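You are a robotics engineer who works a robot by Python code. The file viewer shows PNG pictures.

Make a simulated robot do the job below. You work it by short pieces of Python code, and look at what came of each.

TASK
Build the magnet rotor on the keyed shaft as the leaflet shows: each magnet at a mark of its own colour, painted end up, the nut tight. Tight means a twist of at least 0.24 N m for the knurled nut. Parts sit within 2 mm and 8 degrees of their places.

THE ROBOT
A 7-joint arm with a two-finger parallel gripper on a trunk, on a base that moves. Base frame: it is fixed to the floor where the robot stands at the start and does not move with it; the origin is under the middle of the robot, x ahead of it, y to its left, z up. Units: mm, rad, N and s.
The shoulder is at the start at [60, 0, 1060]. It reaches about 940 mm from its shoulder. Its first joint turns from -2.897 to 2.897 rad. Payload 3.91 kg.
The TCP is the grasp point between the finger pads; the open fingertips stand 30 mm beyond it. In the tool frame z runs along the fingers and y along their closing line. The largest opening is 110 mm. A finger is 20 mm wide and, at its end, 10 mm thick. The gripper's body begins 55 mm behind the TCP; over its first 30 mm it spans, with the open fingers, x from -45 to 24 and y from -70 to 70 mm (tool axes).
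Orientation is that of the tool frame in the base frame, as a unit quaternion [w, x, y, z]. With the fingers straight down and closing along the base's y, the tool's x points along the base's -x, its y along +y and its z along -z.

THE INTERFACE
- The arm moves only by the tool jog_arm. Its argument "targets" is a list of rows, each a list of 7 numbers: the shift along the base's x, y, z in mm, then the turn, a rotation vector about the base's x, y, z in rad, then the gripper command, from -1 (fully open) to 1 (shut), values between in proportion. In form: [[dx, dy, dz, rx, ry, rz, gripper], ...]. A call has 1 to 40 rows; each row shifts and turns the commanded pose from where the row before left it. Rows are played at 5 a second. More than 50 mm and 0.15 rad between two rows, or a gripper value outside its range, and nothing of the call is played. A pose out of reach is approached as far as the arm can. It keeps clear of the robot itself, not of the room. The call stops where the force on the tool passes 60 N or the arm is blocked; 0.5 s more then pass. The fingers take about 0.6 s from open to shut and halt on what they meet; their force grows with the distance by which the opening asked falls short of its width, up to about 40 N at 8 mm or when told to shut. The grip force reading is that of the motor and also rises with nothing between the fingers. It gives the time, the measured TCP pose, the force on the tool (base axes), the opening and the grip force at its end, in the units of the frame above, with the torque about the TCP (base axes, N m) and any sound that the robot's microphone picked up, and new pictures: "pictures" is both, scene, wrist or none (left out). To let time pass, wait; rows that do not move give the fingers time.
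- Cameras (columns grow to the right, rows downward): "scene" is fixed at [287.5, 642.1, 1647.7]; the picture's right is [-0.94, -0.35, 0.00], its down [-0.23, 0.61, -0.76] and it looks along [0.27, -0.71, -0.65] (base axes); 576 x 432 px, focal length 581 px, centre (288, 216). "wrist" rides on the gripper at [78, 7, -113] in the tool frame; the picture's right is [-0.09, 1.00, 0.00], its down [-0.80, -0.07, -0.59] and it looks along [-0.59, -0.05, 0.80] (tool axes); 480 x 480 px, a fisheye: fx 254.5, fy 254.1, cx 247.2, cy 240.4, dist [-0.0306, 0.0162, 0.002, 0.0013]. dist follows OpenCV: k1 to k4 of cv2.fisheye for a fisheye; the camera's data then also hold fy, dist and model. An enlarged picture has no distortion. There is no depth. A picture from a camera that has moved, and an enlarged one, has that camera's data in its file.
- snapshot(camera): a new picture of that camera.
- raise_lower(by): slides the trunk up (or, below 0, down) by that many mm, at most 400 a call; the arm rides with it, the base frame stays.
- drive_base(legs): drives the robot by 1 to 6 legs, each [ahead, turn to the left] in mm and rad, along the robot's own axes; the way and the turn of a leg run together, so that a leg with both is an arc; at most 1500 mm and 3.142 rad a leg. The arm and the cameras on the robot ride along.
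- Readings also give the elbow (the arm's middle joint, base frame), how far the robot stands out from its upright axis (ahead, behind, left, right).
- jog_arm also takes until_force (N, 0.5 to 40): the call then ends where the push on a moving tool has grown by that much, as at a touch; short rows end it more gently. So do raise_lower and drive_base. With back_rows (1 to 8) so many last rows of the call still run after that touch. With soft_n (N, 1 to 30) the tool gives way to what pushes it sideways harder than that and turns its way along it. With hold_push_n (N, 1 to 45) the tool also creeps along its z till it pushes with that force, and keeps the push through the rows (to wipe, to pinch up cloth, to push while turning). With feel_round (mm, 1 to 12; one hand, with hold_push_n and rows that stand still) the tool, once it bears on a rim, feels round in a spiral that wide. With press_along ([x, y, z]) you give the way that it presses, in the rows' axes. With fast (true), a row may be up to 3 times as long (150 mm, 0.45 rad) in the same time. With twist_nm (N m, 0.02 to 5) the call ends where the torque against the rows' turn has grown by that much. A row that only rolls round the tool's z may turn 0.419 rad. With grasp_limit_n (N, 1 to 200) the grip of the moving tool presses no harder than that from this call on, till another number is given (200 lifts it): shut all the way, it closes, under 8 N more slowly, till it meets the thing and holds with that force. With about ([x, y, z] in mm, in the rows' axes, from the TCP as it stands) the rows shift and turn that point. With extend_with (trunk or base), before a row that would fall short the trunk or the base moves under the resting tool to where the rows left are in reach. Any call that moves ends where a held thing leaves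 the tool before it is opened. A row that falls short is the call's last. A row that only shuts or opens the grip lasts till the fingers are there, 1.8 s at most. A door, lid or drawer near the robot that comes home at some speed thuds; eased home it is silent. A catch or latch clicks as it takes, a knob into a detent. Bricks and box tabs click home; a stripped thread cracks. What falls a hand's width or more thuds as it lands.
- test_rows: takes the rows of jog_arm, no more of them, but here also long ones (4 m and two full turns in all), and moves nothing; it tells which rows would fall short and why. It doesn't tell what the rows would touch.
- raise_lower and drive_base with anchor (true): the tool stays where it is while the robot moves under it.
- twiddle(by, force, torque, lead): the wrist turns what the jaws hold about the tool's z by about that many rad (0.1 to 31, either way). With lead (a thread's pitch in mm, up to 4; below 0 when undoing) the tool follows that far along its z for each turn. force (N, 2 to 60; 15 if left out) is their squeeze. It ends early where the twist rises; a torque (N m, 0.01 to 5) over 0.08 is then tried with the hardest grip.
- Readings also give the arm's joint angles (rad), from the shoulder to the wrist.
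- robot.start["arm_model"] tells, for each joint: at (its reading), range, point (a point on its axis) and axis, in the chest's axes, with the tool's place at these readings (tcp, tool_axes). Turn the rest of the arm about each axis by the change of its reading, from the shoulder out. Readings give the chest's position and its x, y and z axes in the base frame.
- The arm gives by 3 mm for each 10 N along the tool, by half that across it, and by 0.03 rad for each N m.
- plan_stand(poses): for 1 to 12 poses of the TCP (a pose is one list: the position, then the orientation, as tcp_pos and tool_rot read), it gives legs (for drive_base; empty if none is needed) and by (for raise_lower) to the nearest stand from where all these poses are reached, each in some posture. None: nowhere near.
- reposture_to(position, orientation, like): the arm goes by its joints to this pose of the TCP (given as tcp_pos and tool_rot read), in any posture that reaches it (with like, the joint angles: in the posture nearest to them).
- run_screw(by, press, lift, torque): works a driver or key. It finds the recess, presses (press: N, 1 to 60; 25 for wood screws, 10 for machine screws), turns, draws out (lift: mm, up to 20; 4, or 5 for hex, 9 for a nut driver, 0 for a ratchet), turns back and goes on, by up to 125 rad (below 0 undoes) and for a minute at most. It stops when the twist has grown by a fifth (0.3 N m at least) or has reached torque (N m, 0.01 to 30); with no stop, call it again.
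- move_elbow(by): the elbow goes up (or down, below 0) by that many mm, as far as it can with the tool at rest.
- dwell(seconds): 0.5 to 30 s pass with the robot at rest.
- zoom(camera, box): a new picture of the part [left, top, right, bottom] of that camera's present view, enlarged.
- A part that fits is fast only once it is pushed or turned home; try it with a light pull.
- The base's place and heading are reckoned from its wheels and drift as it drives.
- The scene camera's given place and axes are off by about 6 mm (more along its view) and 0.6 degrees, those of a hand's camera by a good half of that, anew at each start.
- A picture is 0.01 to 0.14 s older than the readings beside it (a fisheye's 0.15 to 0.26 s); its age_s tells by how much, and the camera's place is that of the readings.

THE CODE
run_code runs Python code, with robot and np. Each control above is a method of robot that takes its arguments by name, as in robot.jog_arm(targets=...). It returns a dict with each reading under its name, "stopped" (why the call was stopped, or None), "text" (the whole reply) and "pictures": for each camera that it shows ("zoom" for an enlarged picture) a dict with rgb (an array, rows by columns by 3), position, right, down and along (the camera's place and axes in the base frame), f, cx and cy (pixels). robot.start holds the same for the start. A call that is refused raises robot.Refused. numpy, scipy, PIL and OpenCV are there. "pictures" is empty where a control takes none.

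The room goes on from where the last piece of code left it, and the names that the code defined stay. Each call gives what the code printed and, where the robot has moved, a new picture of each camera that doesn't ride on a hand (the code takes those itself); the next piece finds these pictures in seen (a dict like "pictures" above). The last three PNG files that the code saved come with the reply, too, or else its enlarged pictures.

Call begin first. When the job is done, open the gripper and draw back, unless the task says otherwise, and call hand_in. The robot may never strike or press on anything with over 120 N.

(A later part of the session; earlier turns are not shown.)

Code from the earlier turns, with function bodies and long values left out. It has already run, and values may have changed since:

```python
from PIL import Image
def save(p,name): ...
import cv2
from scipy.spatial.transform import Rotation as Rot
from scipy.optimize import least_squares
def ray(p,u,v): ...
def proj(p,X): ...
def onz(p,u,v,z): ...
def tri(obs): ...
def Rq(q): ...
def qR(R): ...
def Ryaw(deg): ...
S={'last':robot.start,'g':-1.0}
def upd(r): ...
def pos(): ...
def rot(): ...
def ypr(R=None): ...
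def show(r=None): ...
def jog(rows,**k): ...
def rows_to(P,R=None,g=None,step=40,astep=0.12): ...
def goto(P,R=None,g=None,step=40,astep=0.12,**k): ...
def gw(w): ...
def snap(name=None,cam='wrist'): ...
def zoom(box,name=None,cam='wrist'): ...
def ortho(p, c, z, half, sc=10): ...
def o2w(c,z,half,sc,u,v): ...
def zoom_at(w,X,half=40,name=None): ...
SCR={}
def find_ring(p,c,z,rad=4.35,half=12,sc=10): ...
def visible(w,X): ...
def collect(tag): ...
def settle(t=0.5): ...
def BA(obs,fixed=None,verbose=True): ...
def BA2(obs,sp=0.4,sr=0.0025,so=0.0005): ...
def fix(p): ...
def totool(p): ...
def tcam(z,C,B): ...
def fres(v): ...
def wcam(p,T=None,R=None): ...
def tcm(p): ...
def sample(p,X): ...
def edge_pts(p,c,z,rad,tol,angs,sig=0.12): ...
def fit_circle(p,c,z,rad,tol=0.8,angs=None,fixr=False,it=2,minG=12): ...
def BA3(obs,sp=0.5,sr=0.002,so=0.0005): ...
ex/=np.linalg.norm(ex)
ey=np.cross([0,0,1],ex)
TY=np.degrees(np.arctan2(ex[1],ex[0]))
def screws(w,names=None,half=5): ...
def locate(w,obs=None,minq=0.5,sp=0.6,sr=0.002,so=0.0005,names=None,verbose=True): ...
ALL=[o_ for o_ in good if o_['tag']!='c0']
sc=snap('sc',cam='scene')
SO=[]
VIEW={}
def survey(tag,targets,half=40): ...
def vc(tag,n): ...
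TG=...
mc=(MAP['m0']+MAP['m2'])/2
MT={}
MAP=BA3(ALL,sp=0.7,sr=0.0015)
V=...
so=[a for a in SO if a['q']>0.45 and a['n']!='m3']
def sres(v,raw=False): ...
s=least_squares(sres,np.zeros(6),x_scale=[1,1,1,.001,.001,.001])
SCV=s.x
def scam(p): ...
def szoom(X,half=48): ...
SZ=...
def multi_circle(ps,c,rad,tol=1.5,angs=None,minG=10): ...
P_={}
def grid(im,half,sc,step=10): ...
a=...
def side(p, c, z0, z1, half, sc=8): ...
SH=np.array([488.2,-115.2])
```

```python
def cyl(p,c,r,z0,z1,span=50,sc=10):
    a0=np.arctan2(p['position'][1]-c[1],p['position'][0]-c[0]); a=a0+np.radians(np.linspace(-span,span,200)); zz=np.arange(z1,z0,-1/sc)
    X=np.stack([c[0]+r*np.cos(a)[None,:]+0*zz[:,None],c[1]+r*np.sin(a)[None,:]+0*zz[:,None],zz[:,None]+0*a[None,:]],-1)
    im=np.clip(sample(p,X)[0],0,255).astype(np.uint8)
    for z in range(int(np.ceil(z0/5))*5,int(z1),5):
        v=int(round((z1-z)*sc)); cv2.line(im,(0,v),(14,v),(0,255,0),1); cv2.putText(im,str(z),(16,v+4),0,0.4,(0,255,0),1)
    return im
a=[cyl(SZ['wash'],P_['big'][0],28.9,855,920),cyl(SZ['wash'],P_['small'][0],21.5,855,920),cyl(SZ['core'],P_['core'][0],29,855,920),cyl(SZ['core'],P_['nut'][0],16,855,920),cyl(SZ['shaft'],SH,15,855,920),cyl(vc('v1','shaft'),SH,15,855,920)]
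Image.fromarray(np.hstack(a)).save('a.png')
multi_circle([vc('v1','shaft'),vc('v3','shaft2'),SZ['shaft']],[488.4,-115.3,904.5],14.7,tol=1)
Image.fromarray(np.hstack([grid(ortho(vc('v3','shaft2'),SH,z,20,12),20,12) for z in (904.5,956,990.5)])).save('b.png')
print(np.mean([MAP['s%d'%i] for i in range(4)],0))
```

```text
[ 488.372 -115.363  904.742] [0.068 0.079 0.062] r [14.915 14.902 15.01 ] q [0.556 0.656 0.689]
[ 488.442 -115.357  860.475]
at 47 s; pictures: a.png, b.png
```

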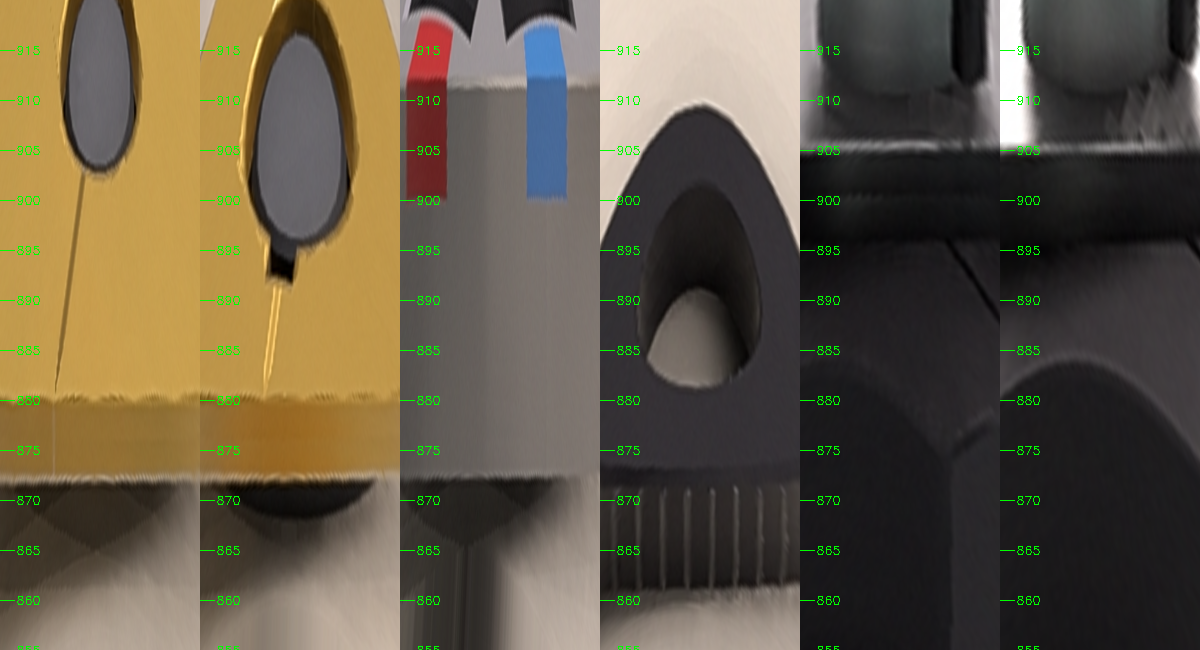

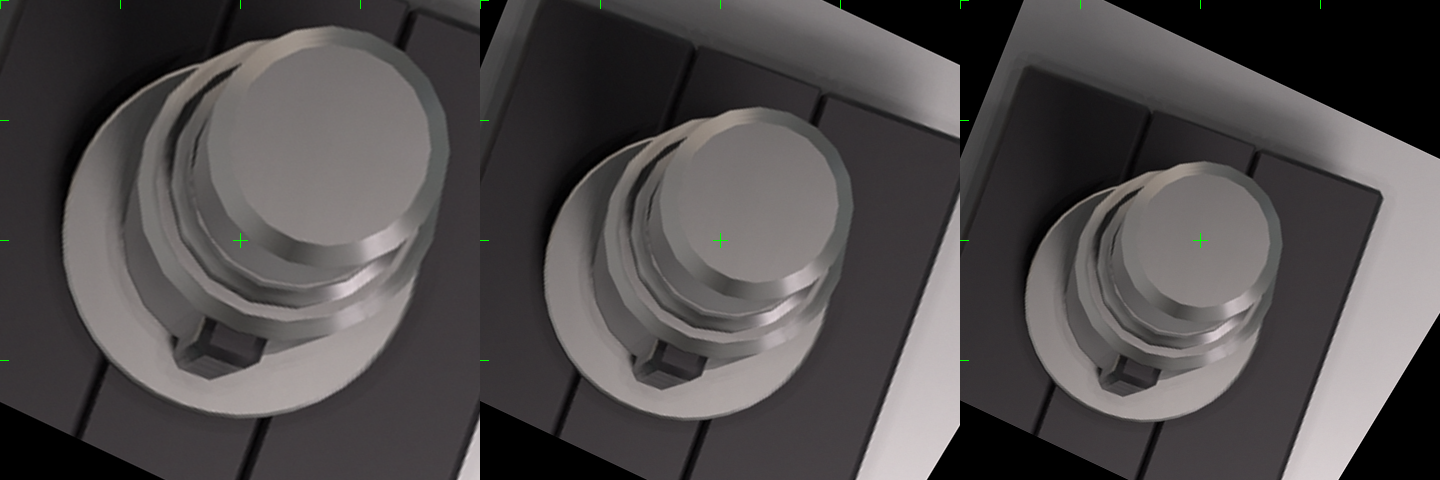

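```python
SH=np.array([488.4,-115.25]); KEY=TY+180
L={}
def loc(verbose=True,names=None):
    w=snap(); T,R=locate(w,names=names,verbose=verbose); L.update(w=w,T=T,R=R,wc=wcam(w,T,R)); return T,R
def lz(X,half=40): return wcam(zoom_at(L['wc'],X,half),L['T'],L['R'])
def step(d=(0,0,0),rv=(0,0,0),n=1,g=None,hold=1,**k):
    g=S['g'] if g is None else g
    rows=[list(np.array(d)/n)+list(np.array(rv)/n)+[g]]*n+[[0]*6+[g]]*hold
    r=jog(rows,**k)
    if r['stopped']: print('STOPPED:',r['stopped'])
    return r
def fine(P,R,tol=0.25,atol=0.2,maxit=4,names=None):
    for i in range(maxit):
        T,Rr=loc(verbose=False,names=names); d=np.array(P)-T; rv=(R*Rr.inv()).as_rotvec()
        print(' err',d,np.degrees(rv))
        if np.linalg.norm(d[:2])<tol and abs(d[2])<0.6 and np.degrees(np.abs(rv).max())<atol: break
        if i<maxit-1: step(d,rv,n=int(max(1,np.ceil(np.linalg.norm(d)/10))),hold=2)
    return T,Rr
B=P_['big'][0]
goto([455,-348,1060],Ryaw(-20)); goto([B[0],B[1],1060],Ryaw(20)); goto([B[0],B[1],1040],Ryaw(90),g=gw(76)); goto([B[0],B[1],940],Ryaw(90)); settle(); show()
fine([B[0],B[1],935],Ryaw(90)); show()
z=lz(B,60); Image.fromarray(np.hstack([L['w']['rgb'],z['rgb']])).save('a.png')
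print(fit_circle(z,B,B[2],28.8)[:3])
```

```text
t 54.9 pos [535.   41.7 938.9] rpy [ 0.163 -0.324 89.837] F [0.1, -0.1, 0.5] T [0.02, -0.03, -0.02] w 75.9 gf 0.0 stop None q [0.188, 0.52, 0.344, 1.908, -0.237, 0.757, -1.279]
 err [ 0.372  1.821 -3.739] [-0.31  -0.185  0.216]
 err [ 0.823 -0.524 -0.722] [0.048 0.004 0.171]
 err [-0.401  0.116 -0.292] [ 0.208 -0.033 -0.31 ]
 err [ 0.757 -0.916 -0.439] [0.086 0.515 0.203]
t 56.9 pos [533.9  45.6 935.5] rpy [-0.486 -0.001 89.676] F [0.2, 0.0, -0.1] T [-0.02, 0.01, -0.01] w 75.9 gf 0.0 stop None q [0.176, 0.518, 0.339, 1.92, -0.25, 0.735, -1.264]
(array([535.267,  43.155, 880.159]), np.float64(28.89424610827497), 0.9666666666666667)
at 57 s; pictures: scene, a.png
```

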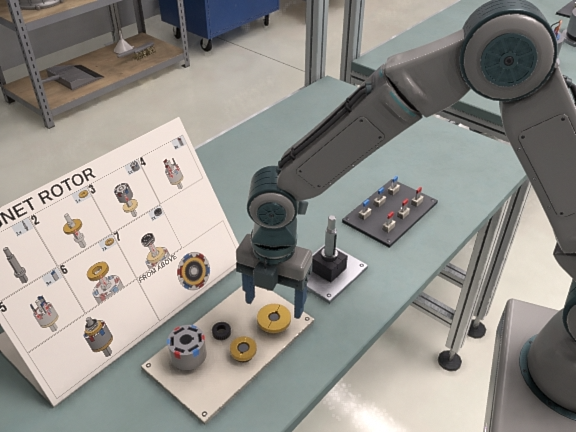

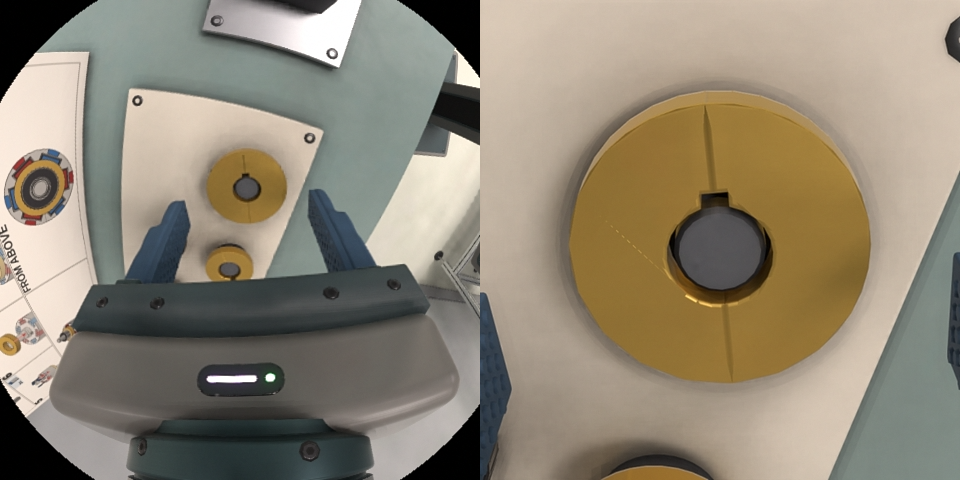

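```python
def rep(tag):
    T,R=loc(verbose=False); print(tag,'loc',T,ypr(R),'read',pos(),ypr(),S['last']['joint angles'])
rep('start')
for i in range(2):
    step(); rep('zero')
for i in range(3):
    step((0.4,0,0),hold=2); rep('x+0.4')
for i in range(3):
    step((0,-0.4,0),hold=2); rep('y-0.4')
settle(1); rep('dwell')
```

```text
start loc [534.478  43.906 935.436] [-0.512  0.086 89.797] read [533.9  45.6 935.5] [-0.486 -0.001 89.676] [0.176, 0.518, 0.339, 1.92, -0.25, 0.735, -1.264]
zero loc [533.887  43.73  935.135] [-0.487  0.083 89.791] read [533.9  45.7 935.5] [-0.486 -0.001 89.676] [0.176, 0.518, 0.339, 1.92, -0.25, 0.735, -1.264]
zero loc [533.881  43.736 935.049] [-0.483  0.081 89.792] read [533.9  45.7 935.4] [-0.486 -0.001 89.676] [0.176, 0.518, 0.339, 1.92, -0.25, 0.735, -1.264]
x+0.4 loc [533.889  43.752 935.065] [-0.484  0.082 89.793] read [533.9  45.7 935.4] [-0.486 -0.001 89.676] [0.176, 0.518, 0.339, 1.92, -0.25, 0.735, -1.264]
x+0.4 loc [533.884  43.743 935.059] [-0.484  0.083 89.792] read [533.9  45.7 935.4] [-0.486 -0.001 89.676] [0.176, 0.518, 0.339, 1.92, -0.25, 0.735, -1.264]
x+0.4 loc [534.996  44.036 935.045] [-0.425 -0.002 89.78 ] read [536.3  43.7 934.6] [-0.486 -0.001 89.676] [0.175, 0.522, 0.339, 1.916, -0.25, 0.737, -1.262]
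y-0.4 loc [535.007  44.016 935.077] [-0.422 -0.015 89.789] read [536.3  43.7 934.7] [-0.486 -0.001 89.676] [0.176, 0.522, 0.339, 1.916, -0.25, 0.737, -1.262]
y-0.4 loc [535.009  44.031 935.076] [-0.424 -0.001 89.777] read [536.3  43.7 934.6] [-0.486 -0.001 89.676] [0.176, 0.522, 0.339, 1.916, -0.25, 0.737, -1.262]
y-0.4 loc [535.01   44.041 935.06 ] [-0.418 -0.    89.78 ] read [536.3  43.7 934.6] [-0.486 -0.001 89.676] [0.176, 0.522, 0.339, 1.916, -0.25, 0.737, -1.262]
dwell loc [535.006  44.035 935.074] [-0.424  0.    89.778] read [536.3  43.7 934.6] [-0.486 -0.001 89.676] [0.176, 0.522, 0.339, 1.916, -0.25, 0.737, -1.262]
at 63 s; pictures: scene, 338_zoom.png, 339_zoom.png, 340_zoom.png
```

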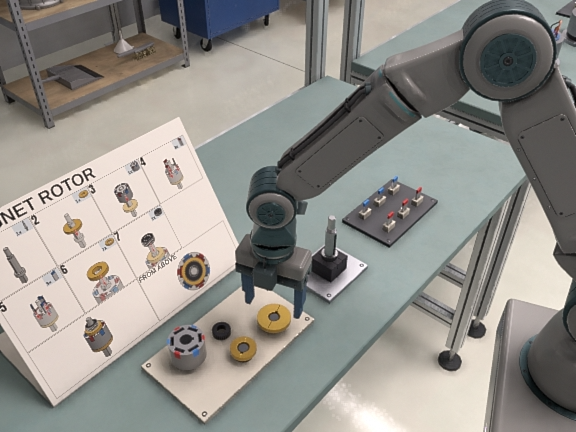

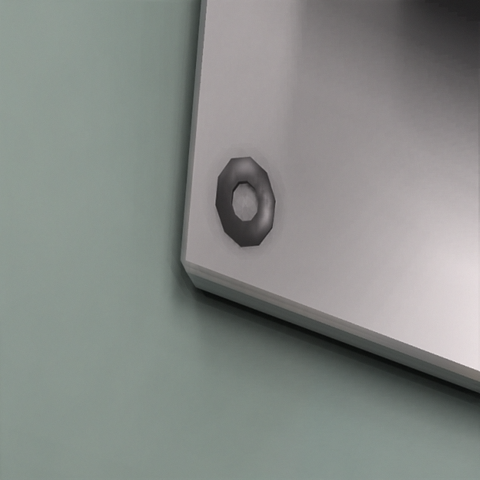

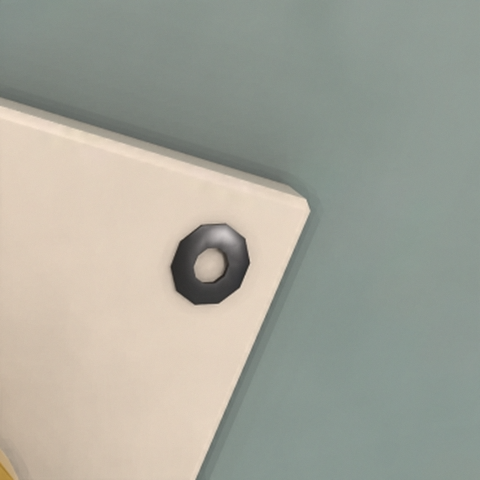

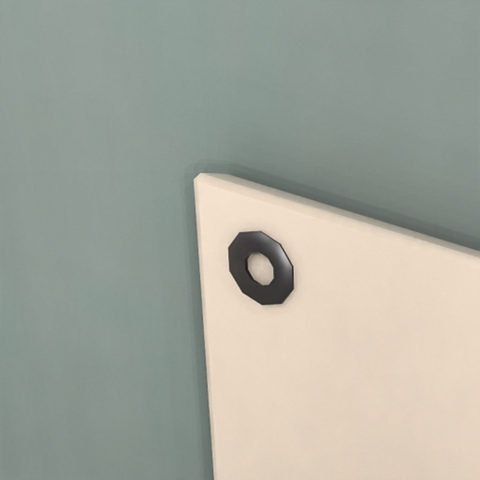

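```python
def nudge(d=(0,0,0),rv=(0,0,0),up=3.0,g=None):
    g=S['g'] if g is None else g
    rows=[[d[0],d[1],d[2]+up,*rv,g],[0,0,0,0,0,0,g],[0,0,-up,0,0,0,g]]+[[0]*6+[g]]*3
    r=jog(rows)
    if r['stopped']: print('STOPPED:',r['stopped'])
    return r
def fine(P,R,tol=0.25,atol=0.2,maxit=4,names=None):
    nudge()
    for i in range(maxit):
        T,Rr=loc(verbose=False,names=names); d=np.array(P)-T; rv=(R*Rr.inv()).as_rotvec()
        print(' err',d,np.degrees(rv))
        if np.linalg.norm(d[:2])<tol and abs(d[2])<0.6 and np.degrees(np.abs(rv).max())<atol: break
        if i<maxit-1: nudge(d,rv)
    return T,Rr
fine([B[0],B[1],925],Ryaw(90)); show()
z=lz(B,60); save(z,'a.png')
print(fit_circle(z,B,B[2],28.8)[:3])
```

```text
err [-0.138 -0.366 -9.969] [0.036 0.463 0.196]
 err [ 0.231 -0.105  0.316] [ 0.163 -0.055  0.214]
 err [-0.4   -0.114  0.082] [-0.195 -0.186 -0.323]
 err [ 0.301 -0.009 -0.268] [ 0.22  -0.106  0.211]
t 68.3 pos [535.9  42.5 925. ] rpy [ 0.08   0.243 89.757] F [-0.1, 0.6, 0.7] T [-0.04, 0.02, 0.0] w 75.9 gf 0.0 stop None q [0.169, 0.541, 0.33, 1.916, -0.258, 0.726, -1.257]
(array([535.398,  43.099, 880.159]), np.float64(28.879816789649627), 0.9666666666666667)
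at 68 s; pictures: scene, a.png
```

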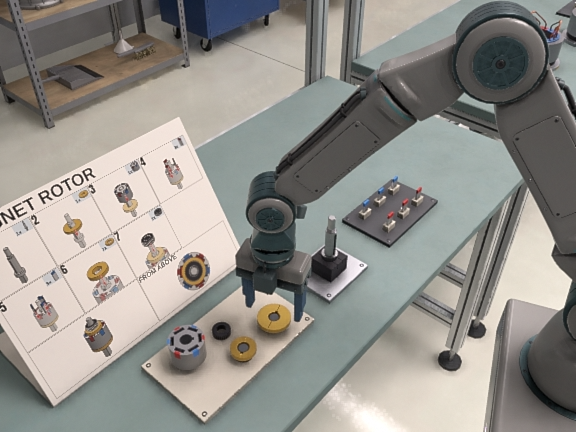

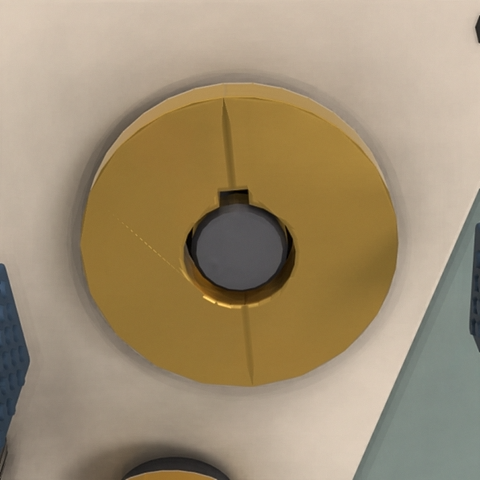

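```python
def fine(P,R,tol=0.25,atol=0.25,maxit=4,names=None,first=True):
    if first: nudge()
    for i in range(maxit):
        T,Rr=loc(verbose=False,names=names); d=np.array(P)-T; rv=(R*Rr.inv()).as_rotvec()
        print(' err',d,np.degrees(rv))
        if np.linalg.norm(d[:2])<tol and abs(d[2])<0.6 and np.degrees(np.abs(rv).max())<atol: break
        if i<maxit-1:
            d=d-np.clip(d*0.4,-0.2,0.2); rv=rv-np.clip(rv*0.5,-0.002,0.002); nudge(d,rv)
    return T,Rr
r=step((0.15,0,-20.7),n=5,hold=3,until_force=6); show(); loc()
z=lz(B,75); zs=szoom(B,48); save(z,'a.png'); save(zs,'b.png')
```

```text
t 70.1 pos [535.2  42.5 904.2] rpy [ 0.08   0.243 89.757] F [-0.3, -0.4, -0.4] T [-0.02, -0.01, 0.04] w 75.9 gf 0.0 stop None q [0.159, 0.579, 0.316, 1.923, -0.278, 0.681, -1.243]
loc [535.161  42.207 904.835] [ 0.043  0.261 89.814] corr [-0.039 -0.293  0.635] [-0.018 -0.037  0.057] s1:0.03 t0:0.06 t3:0.03
at 70 s; pictures: scene, a.png, b.png
```

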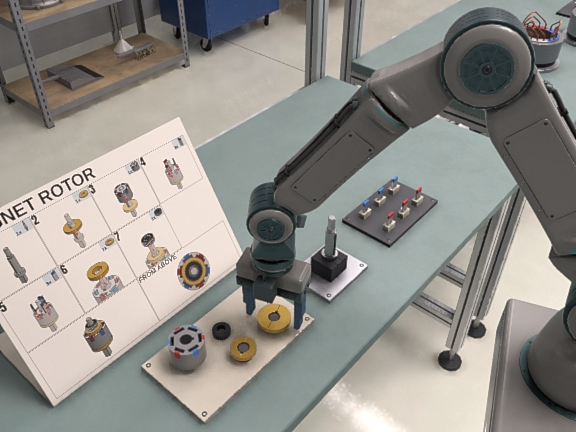

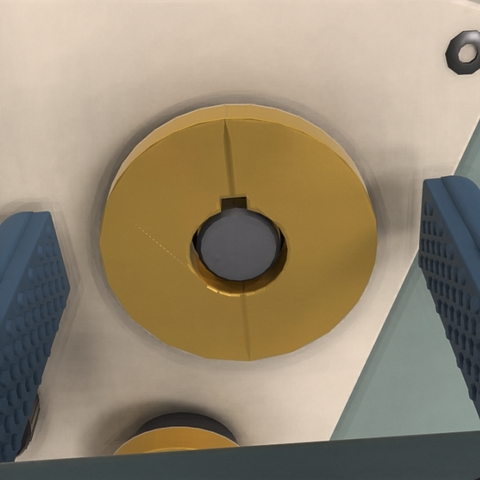

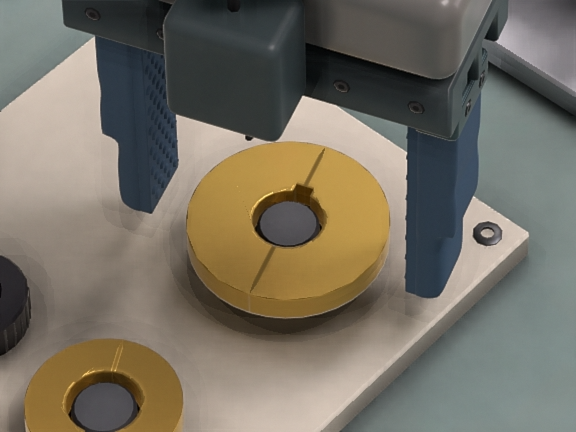

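```python
W=S['last']['gripper_width']
for s_ in(-1,1):
    for xx in (-10,10):
        X=L['T']+L['R'].apply([xx,s_*(W/2+0.9),30]); print(s_,xx,X,proj(zs,X))
nudge((0,0.5,-0.3))
r=jog([[0]*6+[gw(62)]]*2); r=jog([[0]*6+[1]],grasp_limit_n=30); settle(0.7); show(); loc()
z=lz(B,75); zs=szoom(B,48); save(z,'a.png'); save(zs,'b.png')
C,rr,q,_=fit_circle(z,B,B[2],28.8); print(C,rr,q, 'in tool',L['R'].inv().apply(C-L['T']))
```

```text
-1 -10 [574.021  51.944 874.76 ] [150.879 215.092]
-1 10 [573.955  31.944 874.851] [178.878 164.982]
1 -10 [496.321  52.197 874.819] [404.714 293.478]
1 10 [496.256  32.197 874.91 ] [429.68  241.167]
t 73.5 pos [535.7  42.8 904.2] rpy [-0.     0.162 89.676] F [-0.1, -0.6, -0.3] T [0.03, 0.0, -0.01] w 55.8 gf 29.0 stop None q [0.159, 0.579, 0.316, 1.922, -0.278, 0.684, -1.243]
loc [535.505  42.657 905.019] [-0.006  0.2   89.798] corr [-0.195 -0.143  0.819] [-0.038 -0.005  0.122] s1:0.02 t0:0.02 t3:0.03
[535.618  43.181 880.159] 28.91016750056416 0.8111111111111111 in tool [-0.611 -0.108 24.858]
at 74 s; pictures: scene, a.png, b.png
```

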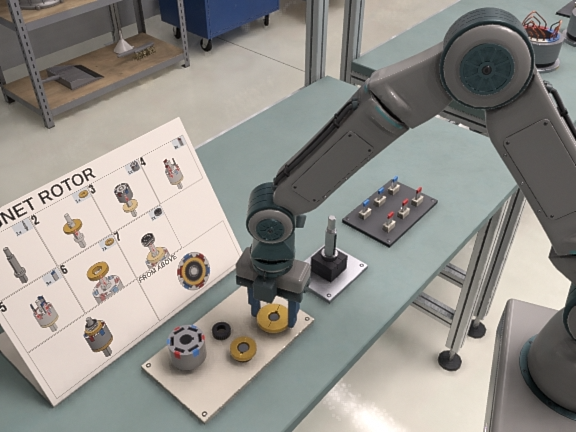

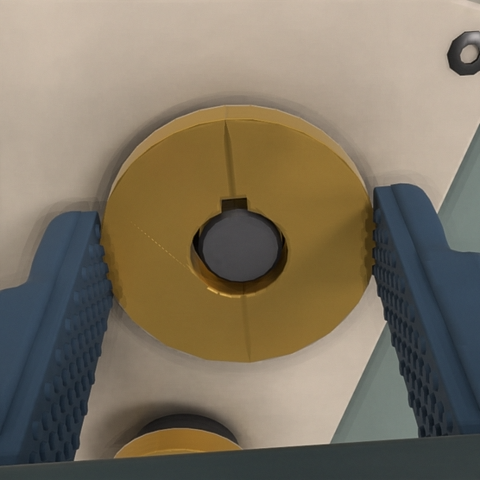

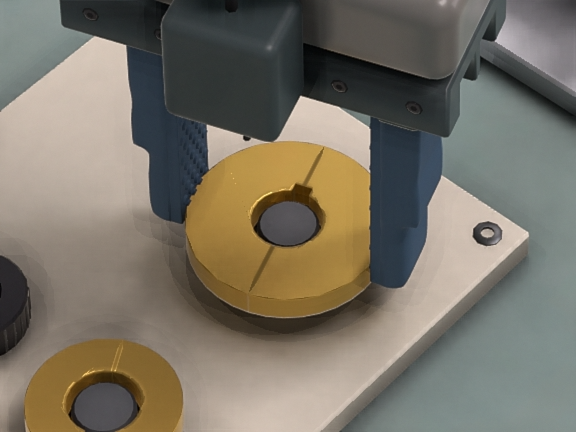

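```python
r=step((0,0,15),n=5,hold=2,until_force=10); show()
def held_circle(c,rad,half=75,tol=1.5,angs=None):
    # circle on a held part, in tool axes (z as given)
    w=tcm(snap()); z=tcm(zoom_at(w,c,half))
    C,rr,q,P=fit_circle(z,c,c[2],rad,tol,angs=angs); print('held',C,rr,q); return C,z
C,z=held_circle([-0.6,-0.1,24.86],28.9)
goto([B[0],B[1],1050],None,step=25); goto([SH[0],SH[1],1050],Ryaw(-19.7),step=25,astep=0.1); settle(0.7); show()
C,z=held_circle([-0.6,-0.1,24.86],28.9)
fine([SH[0],SH[1],1035],Ryaw(-19.9))
z=lz([SH[0],SH[1],1000],75); zs=szoom([SH[0],SH[1],980],48); Image.fromarray(np.hstack([L['w']['rgb'],z['rgb']])).save('a.png'); save(zs,'b.png')
```

```text
t 75.1 pos [536.4  43.5 919.5] rpy [-0.     0.162 89.676] F [-0.3, 0.5, -1.1] T [0.01, 0.02, -0.04] w 55.8 gf 28.4 stop None q [0.168, 0.553, 0.328, 1.915, -0.265, 0.716, -1.251]
held [-0.659 -0.081 24.86 ] 28.97224243577309 0.8444444444444444
t 82.0 pos [ 487.1 -116.4 1049. ] rpy [ -0.074  -0.245 -19.452] F [0.0, 0.4, -1.8] T [-0.01, 0.0, -0.04] w 55.8 gf 28.4 stop None q [0.251, 0.248, -0.014, 1.918, 0.002, 0.97, 0.072]
held [-0.697 -0.122 24.86 ] 28.99554949358265 0.7555555555555555
 err [  1.716   0.971 -15.544] [ 0.148  0.221 -0.464]
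 err [ 0.253  0.341 -0.174] [0.192 0.219 0.037]
 err [-0.596 -0.274  0.492] [-0.292 -0.119  0.037]
 err [ 0.719 -0.128 -0.557] [0.164 0.124 0.042]
at 87 s; pictures: scene, a.png, b.png
```

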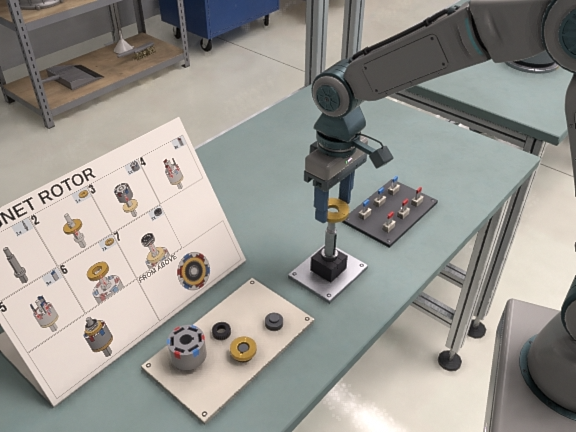

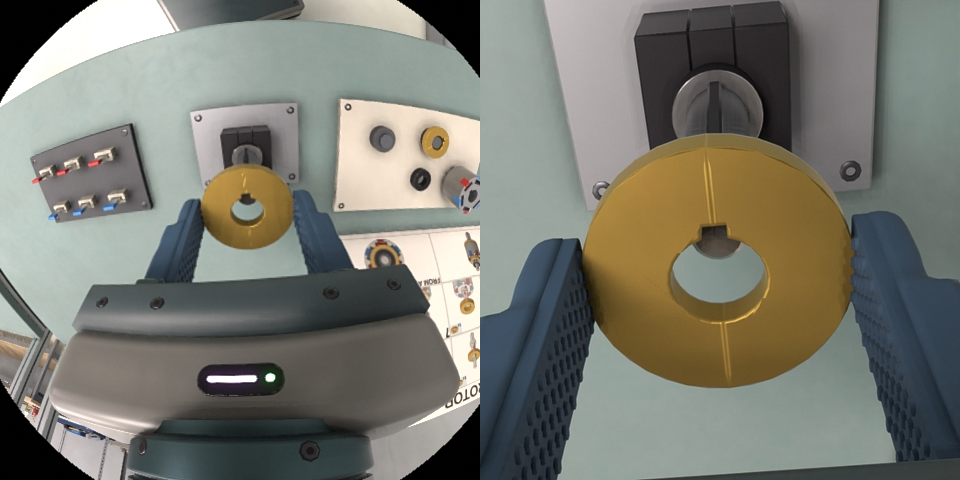

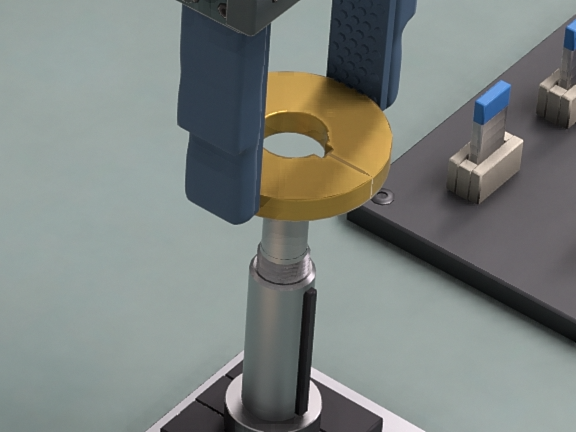

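```python
NS=['s0','s1','s2','t0','m1']
def rep(tag):
    T,R=loc(verbose=False,names=NS); print(tag,'loc',T,ypr(R),'tip',T+R.apply([0,0,30]),S['last']['joint angles'])
rep('start')
for i in range(3):
    nudge(); rep('n0')
for i in range(3):
    nudge((0.3,0,0)); rep('x+.3')
for i in range(3):
    nudge((0,0.3,0)); rep('y+.3')
for i in range(3):
    nudge((-0.3,-0.3,0)); rep('xy-.3')
```

```text
start loc [ 487.623 -115.083 1035.624] [ -0.122  -0.192 -19.954] tip [ 487.696 -115.177 1005.625] [0.248, 0.269, -0.016, 1.936, 0.002, 0.934, 0.084]
n0 loc [ 486.817 -115.579 1034.814] [ -0.075  -0.246 -19.938] tip [ 486.925 -115.66  1004.814] [0.248, 0.269, -0.017, 1.937, 0.002, 0.932, 0.082]
n0 loc [ 487.264 -115.525 1034.999] [ -0.078  -0.241 -19.938] tip [ 487.369 -115.607 1005.   ] [0.248, 0.269, -0.017, 1.937, 0.002, 0.932, 0.082]
n0 loc [ 487.291 -115.429 1034.546] [ -0.076  -0.292 -19.938] tip [ 487.422 -115.518 1004.547] [0.248, 0.271, -0.017, 1.936, 0.003, 0.932, 0.082]
x+.3 loc [ 487.59  -115.414 1034.504] [ -0.081  -0.302 -19.931] tip [ 487.724 -115.508 1004.504] [0.248, 0.271, -0.017, 1.936, 0.003, 0.932, 0.082]
x+.3 loc [ 488.431 -115.401 1035.476] [ -0.132  -0.156 -19.96 ] tip [ 488.484 -115.493 1005.476] [0.246, 0.271, -0.017, 1.932, 0.003, 0.935, 0.082]
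x+.3 loc [ 488.058 -115.057 1035.042] [ -0.128  -0.168 -19.955] tip [ 488.117 -115.149 1005.042] [0.246, 0.269, -0.017, 1.936, 0.003, 0.934, 0.082]
y+.3 loc [ 488.312 -115.095 1035.035] [ -0.136  -0.145 -19.964] tip [ 488.359 -115.188 1005.036] [0.246, 0.271, -0.017, 1.934, 0.003, 0.934, 0.082]
y+.3 loc [ 487.989 -114.137 1034.964] [ -0.085  -0.212 -19.952] tip [ 488.078 -114.217 1004.965] [0.244, 0.271, -0.017, 1.936, 0.003, 0.932, 0.086]
y+.3 loc [ 488.243 -114.21  1035.922] [ -0.057  -0.232 -19.945] tip [ 488.347 -114.28  1005.922] [0.244, 0.269, -0.017, 1.934, 0.003, 0.935, 0.086]
xy-.3 loc [ 487.686 -114.409 1035.814] [ -0.128  -0.195 -19.961] tip [ 487.759 -114.506 1005.814] [0.244, 0.267, -0.017, 1.936, 0.003, 0.934, 0.084]
xy-.3 loc [ 486.862 -114.77  1035.803] [ -0.12   -0.215 -19.951] tip [ 486.946 -114.867 1005.804] [0.246, 0.267, -0.017, 1.937, 0.003, 0.934, 0.082]
xy-.3 loc [ 487.036 -114.85  1034.823] [ -0.08   -0.261 -19.94 ] tip [ 487.151 -114.936 1004.824] [0.244, 0.269, -0.017, 1.937, 0.003, 0.932, 0.082]
at 103 s; pictures: scene, 534_zoom.png, 535_zoom.png, 536_zoom.png
```

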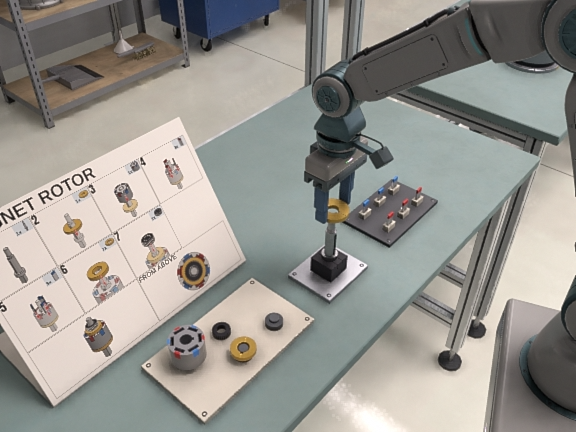

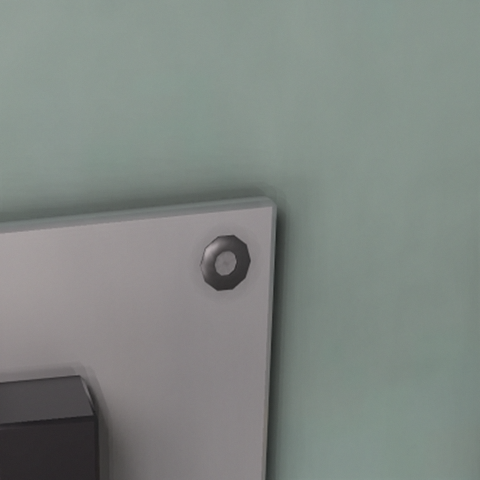

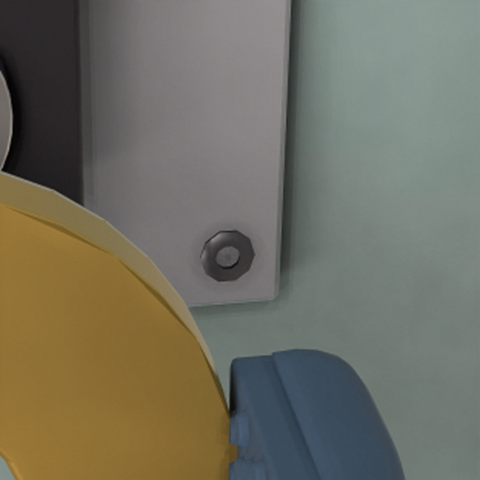

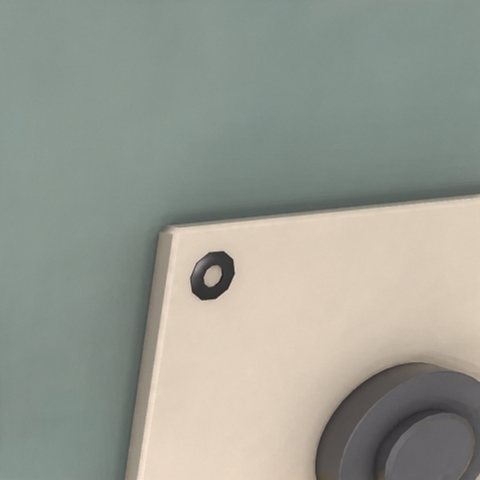

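```python
HC=np.array([-0.7,-0.12,32.9])
r=step((0.4,0.1,-37),n=10,hold=3,until_force=5); show()
T,R=loc(); print('washer bottom',T+R.apply(HC),'want',SH)
z=lz([SH[0],SH[1],965],60); zs=szoom([SH[0],SH[1],965],48); save(z,'a.png'); save(zs,'b.png')
```

```text
t 105.6 pos [ 486.7 -116.   997.2] rpy [ -0.073  -0.246 -19.923] F [-0.6, -1.0, -2.7] T [-0.03, 0.03, -0.02] w 55.8 gf 28.5 stop None q [0.246, 0.323, -0.019, 1.983, 0.005, 0.833, 0.08]
loc [ 487.294 -115.284  997.511] [ -0.084  -0.222 -19.941] corr [0.594 0.716 0.311] [-0.002  0.026 -0.018] m1:0.03 m2:0.13 m3:0.13 s0:0.01 s1:0.01 s2:0.30 t0:0.06 t3:0.17
washer bottom [ 488.014 -115.724  964.614] want [ 488.4  -115.25]
at 106 s; pictures: scene, a.png, b.png
```

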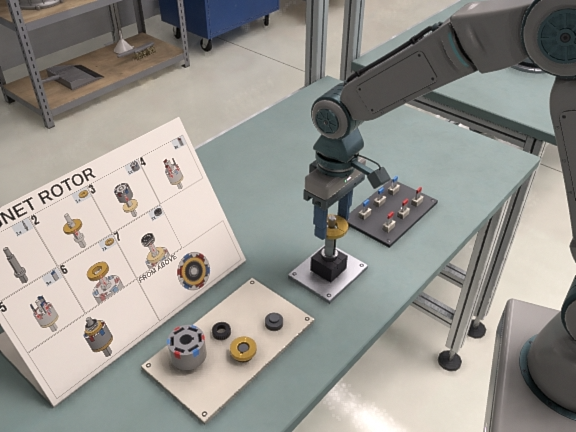

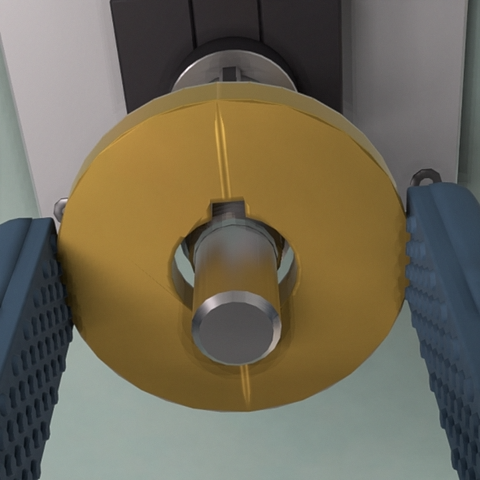

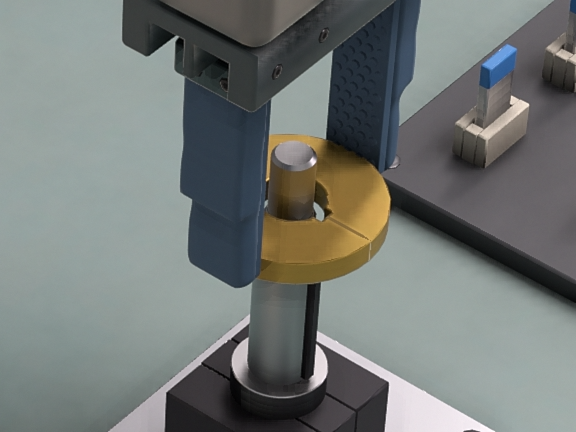

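```python
nudge((0.35,0.35,0))
r=step((0,0,-16),n=10,hold=3,until_force=5); show()
T,R=loc(); print('washer bottom',T+R.apply(HC),'want',SH)
z=lz([SH[0],SH[1],955],60); zs=szoom([SH[0],SH[1],955],48); save(z,'a.png'); save(zs,'b.png')
```

```text
t 109.7 pos [ 488.2 -115.   983.2] rpy [ -0.073  -0.246 -19.923] F [0.5, 0.2, -1.3] T [0.0, 0.0, 0.04] w 55.8 gf 28.9 stop None q [0.244, 0.349, -0.019, 1.997, 0.005, 0.792, 0.08]
loc [ 487.958 -115.237  982.229] [ -0.109  -0.194 -19.938] corr [-0.242 -0.237 -0.971] [-0.016  0.061 -0.016] m1:0.02 m2:0.12 m3:0.05 s0:0.07 s1:0.03 t0:0.02 t3:0.04
washer bottom [ 488.658 -115.686  949.332] want [ 488.4  -115.25]
at 110 s; pictures: scene, a.png, b.png
```

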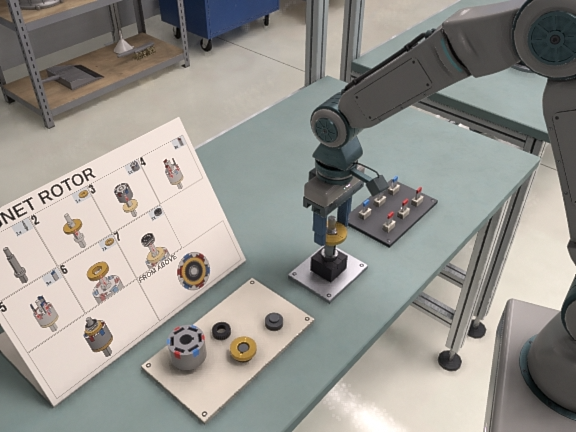

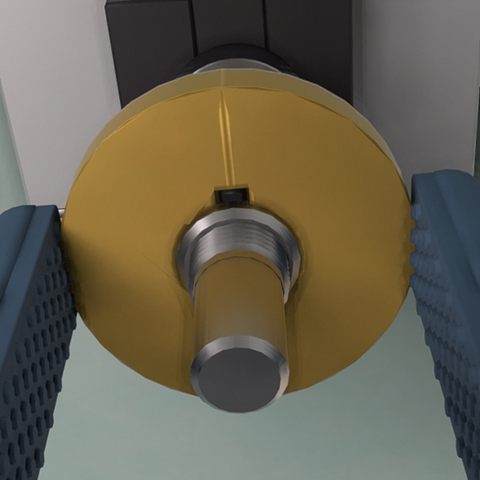

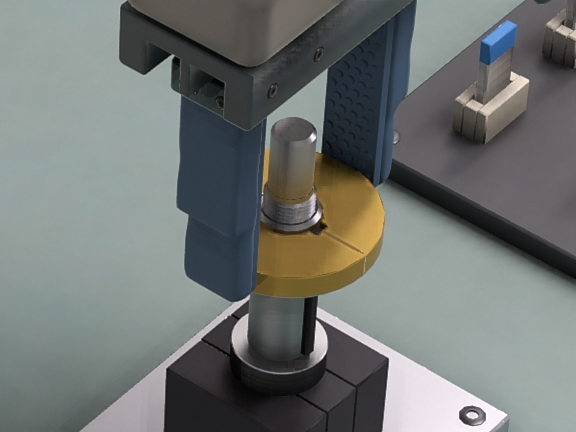

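```python
r=step((0,0.2,-39),n=13,hold=2,until_force=6); show()
if not r['stopped']:
    r=step((0,0,-7.5),n=6,hold=2,until_force=4); show()
settle(); show()
T,R=loc(); print('washer bottom',T+R.apply(HC),'want',SH)
z=lz([SH[0],SH[1],925],75); zs=szoom([SH[0],SH[1],935],60); save(z,'a.png'); save(zs,'b.png')
```

```text
t 112.9 pos [ 487.9 -114.9  943.6] rpy [ -0.073  -0.246 -19.923] F [-0.9, -0.5, -1.8] T [-0.04, 0.03, 0.0] w 55.8 gf 29.0 stop None q [0.244, 0.419, -0.019, 2.028, 0.009, 0.689, 0.079]
STOPPED: stopped in row 7: the force on the tool changed by as much as was asked; the commanded pose now lies on the row's line, as far along as the tool got
t 114.9 pos [ 486.7 -114.6  937.2] rpy [ -0.073  -0.246 -19.923] F [-0.9, -0.4, -0.8] T [0.01, 0.06, 0.02] w 55.8 gf 28.4 stop stopped in row 7: the force on the tool changed by as much as was asked; the commanded pose now lies on the row's line, as far along as the tool got q [0.244, 0.428, -0.019, 2.032, 0.009, 0.679, 0.077]
t 115.4 pos [ 486.7 -114.6  937.2] rpy [ -0.073  -0.246 -19.923] F [-1.1, 0.1, 0.1] T [0.06, 0.03, -0.01] w 55.8 gf 28.2 stop None q [0.246, 0.428, -0.019, 2.032, 0.01, 0.679, 0.077]
loc [ 487.717 -115.105  937.767] [ -0.111  -0.182 -19.932] corr [ 1.017 -0.505  0.567] [-0.014  0.073 -0.01 ] m1:0.03 m2:0.09 m3:0.04 s0:0.04 s1:0.08 t0:0.04 t3:0.06
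washer bottom [ 488.41  -115.553  904.869] want [ 488.4  -115.25]
at 115 s; pictures: scene, a.png, b.png
```

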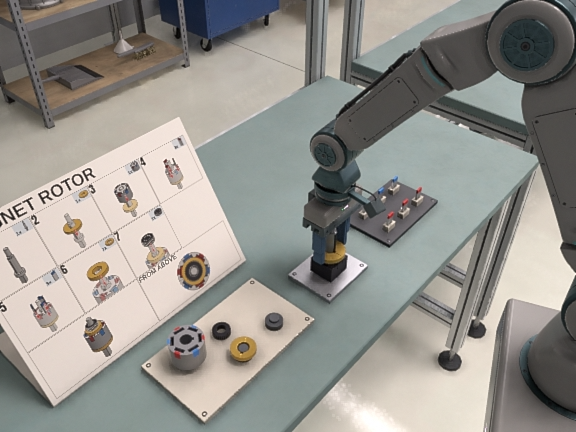

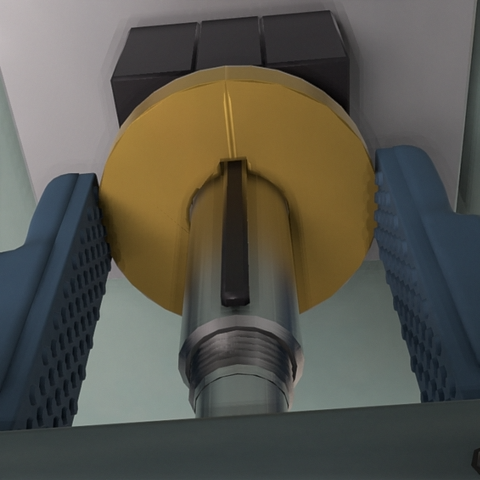

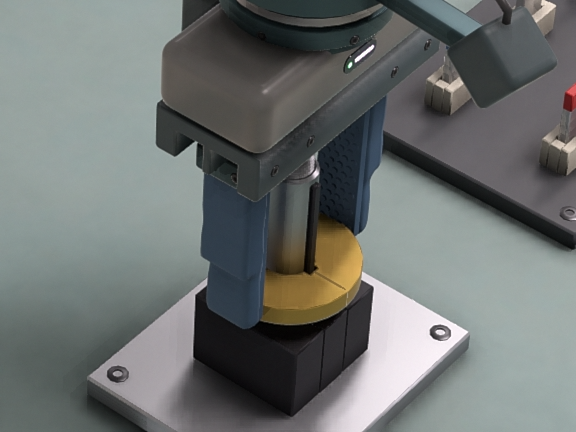

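```python
jog([[0]*6+[gw(76)]]*4); show()
step((0,0,110),n=5,hold=1)
K=P_['core'][0]
for uv in [(246,261),(54,405)]: print('leaflet foot',onz(scam(sc),*uv,852))
goto([K[0],K[1],1040],Ryaw(30)); goto([K[0],K[1],965],Ryaw(30),step=25); settle(); show()
fine([K[0],K[1],960],Ryaw(30),tol=0.5,maxit=3)
z=lz(K,65); print(fit_circle(z,K,K[2],10.2)[:3]); 
Image.fromarray(np.hstack([L['w']['rgb'],z['rgb']])).save('a.png'); save(szoom([SH[0],SH[1],935],60),'b.png')
Image.fromarray(grid(ortho(z,K,K[2],32,14),32,14)).save('c.png')
```

```text
t 116.5 pos [ 486.8 -114.6  937.1] rpy [ -0.073  -0.246 -19.923] F [0.4, 0.0, 0.2] T [0.04, 0.01, 0.02] w 75.5 gf 0.1 stop None q [0.244, 0.428, -0.019, 2.032, 0.009, 0.679, 0.077]
leaflet foot [647.232 -87.351 852.   ]
leaflet foot [793.509 305.181 852.   ]
t 121.6 pos [638.4 161.1 966.9] rpy [ 0.081 -0.141 30.379] F [0.3, 1.1, 0.6] T [-0.01, 0.0, -0.01] w 75.5 gf 0.0 stop None q [-0.136, 0.733, 0.218, 1.391, -0.169, 1.035, -0.143]
 err [-0.506 -0.266 -7.049] [-0.132 -0.052 -0.386]
 err [-0.061  0.573  0.519] [-0.073  0.014  0.069]
 err [-0.831 -0.22  -0.465] [ 0.032 -0.028  0.123]
(array([636.716, 160.54 , 912.149]), np.float64(10.23388699099054), 0.9555555555555556)
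at 125 s; pictures: scene, a.png, b.png, c.png
```

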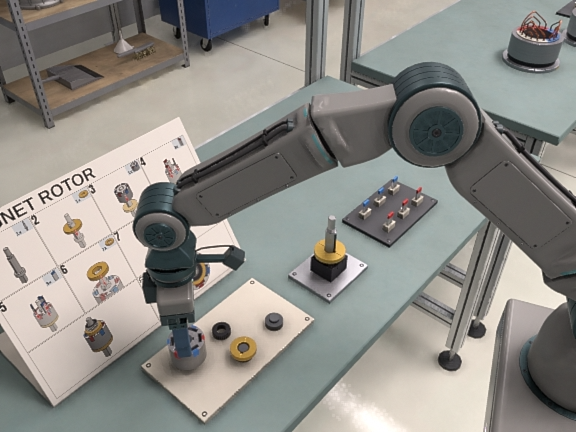

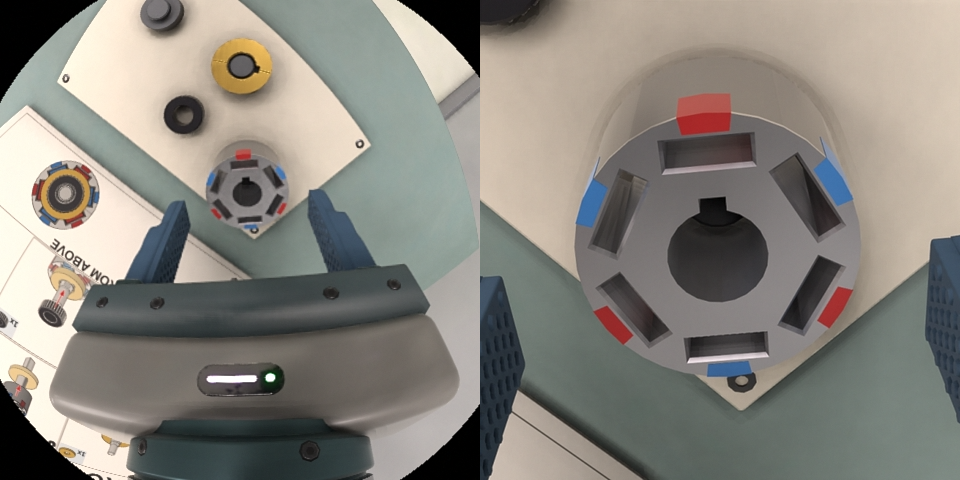

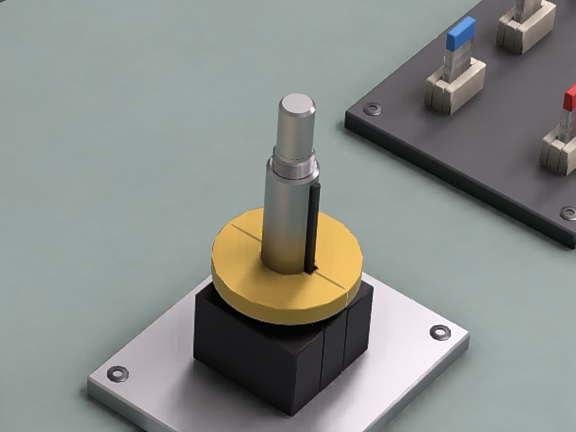

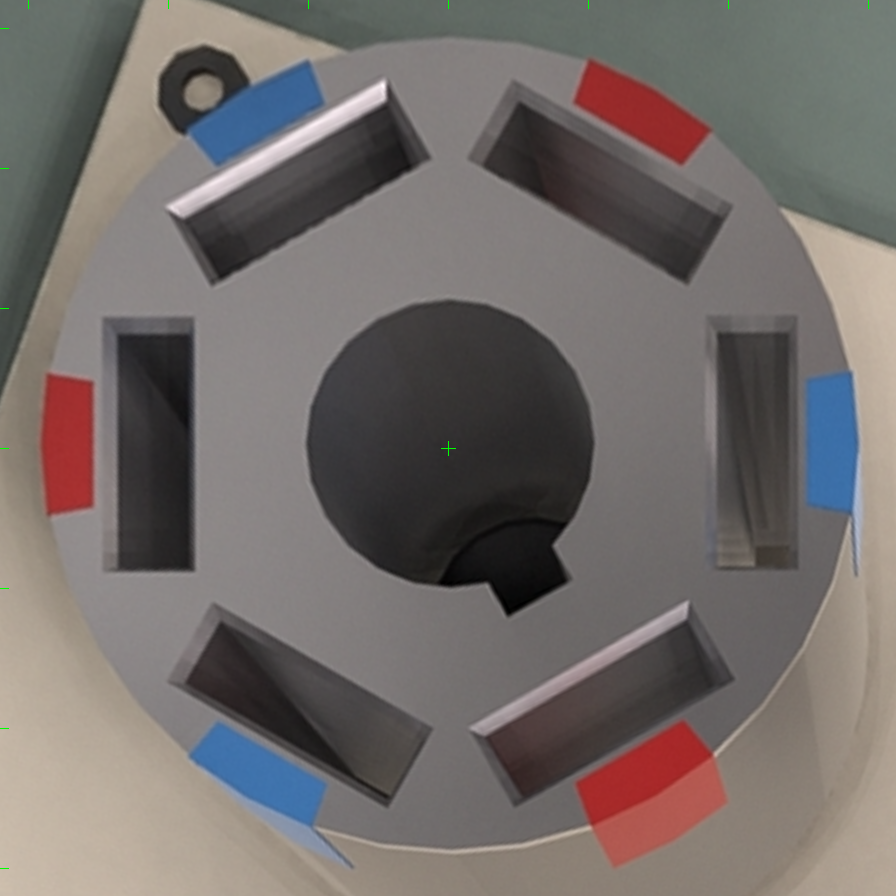

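```python
r=step((-0.4,-0.2,-46),n=10,hold=3,until_force=6); show(); T,R=loc()
z=lz(K,80); C,rr,q,_=fit_circle(z,K,K[2],10.2); print(C,rr,q,'in tool',R.inv().apply(C-T))
d=C-T
if np.linalg.norm(d[:2])>0.6: nudge((d[0]*0.8,d[1]*0.8,0))
r=jog([[0]*6+[gw(62)]]*2); r=jog([[0]*6+[1]],grasp_limit_n=40); settle(0.7); show(); T,R=loc()
z=lz(K,80); C,rr,q,_=fit_circle(z,K,K[2],10.2); HK=R.inv().apply(C-T); print(C,rr,q,'in tool',HK)
save(z,'a.png'); save(szoom(K-[0,0,10],60),'b.png')
```

```text
t 128.2 pos [638.7 162.1 914. ] rpy [-0.03  -0.111 29.907] F [-0.3, -0.3, 0.0] T [0.01, -0.02, 0.0] w 75.5 gf 0.0 stop None q [-0.145, 0.803, 0.201, 1.424, -0.182, 0.93, -0.126]
loc [637.078 161.632 913.668] [-0.037 -0.06  30.008] corr [-1.622 -0.468 -0.332] [-0.032  0.04   0.101] t1:0.05
[636.519 160.779 912.149] 10.195556813572134 0.9444444444444444 in tool [ 0.912 -0.458  1.518]
t 132.2 pos [635.7 160.4 914.5] rpy [-0.03  -0.111 29.907] F [-0.7, -0.7, 0.1] T [-0.09, 0.02, 0.01] w 57.9 gf 39.9 stop None q [-0.143, 0.799, 0.201, 1.431, -0.182, 0.929, -0.126]
loc [635.664 160.338 914.457] [-0.034 -0.109 29.912] corr [-0.036 -0.062 -0.043] [-0.004 -0.001  0.004] t1:0.00
[636.402 160.621 912.149] 10.213759050154527 0.9444444444444444 in tool [-0.776 -0.122  2.309]
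at 132 s; pictures: scene, a.png, b.png
```

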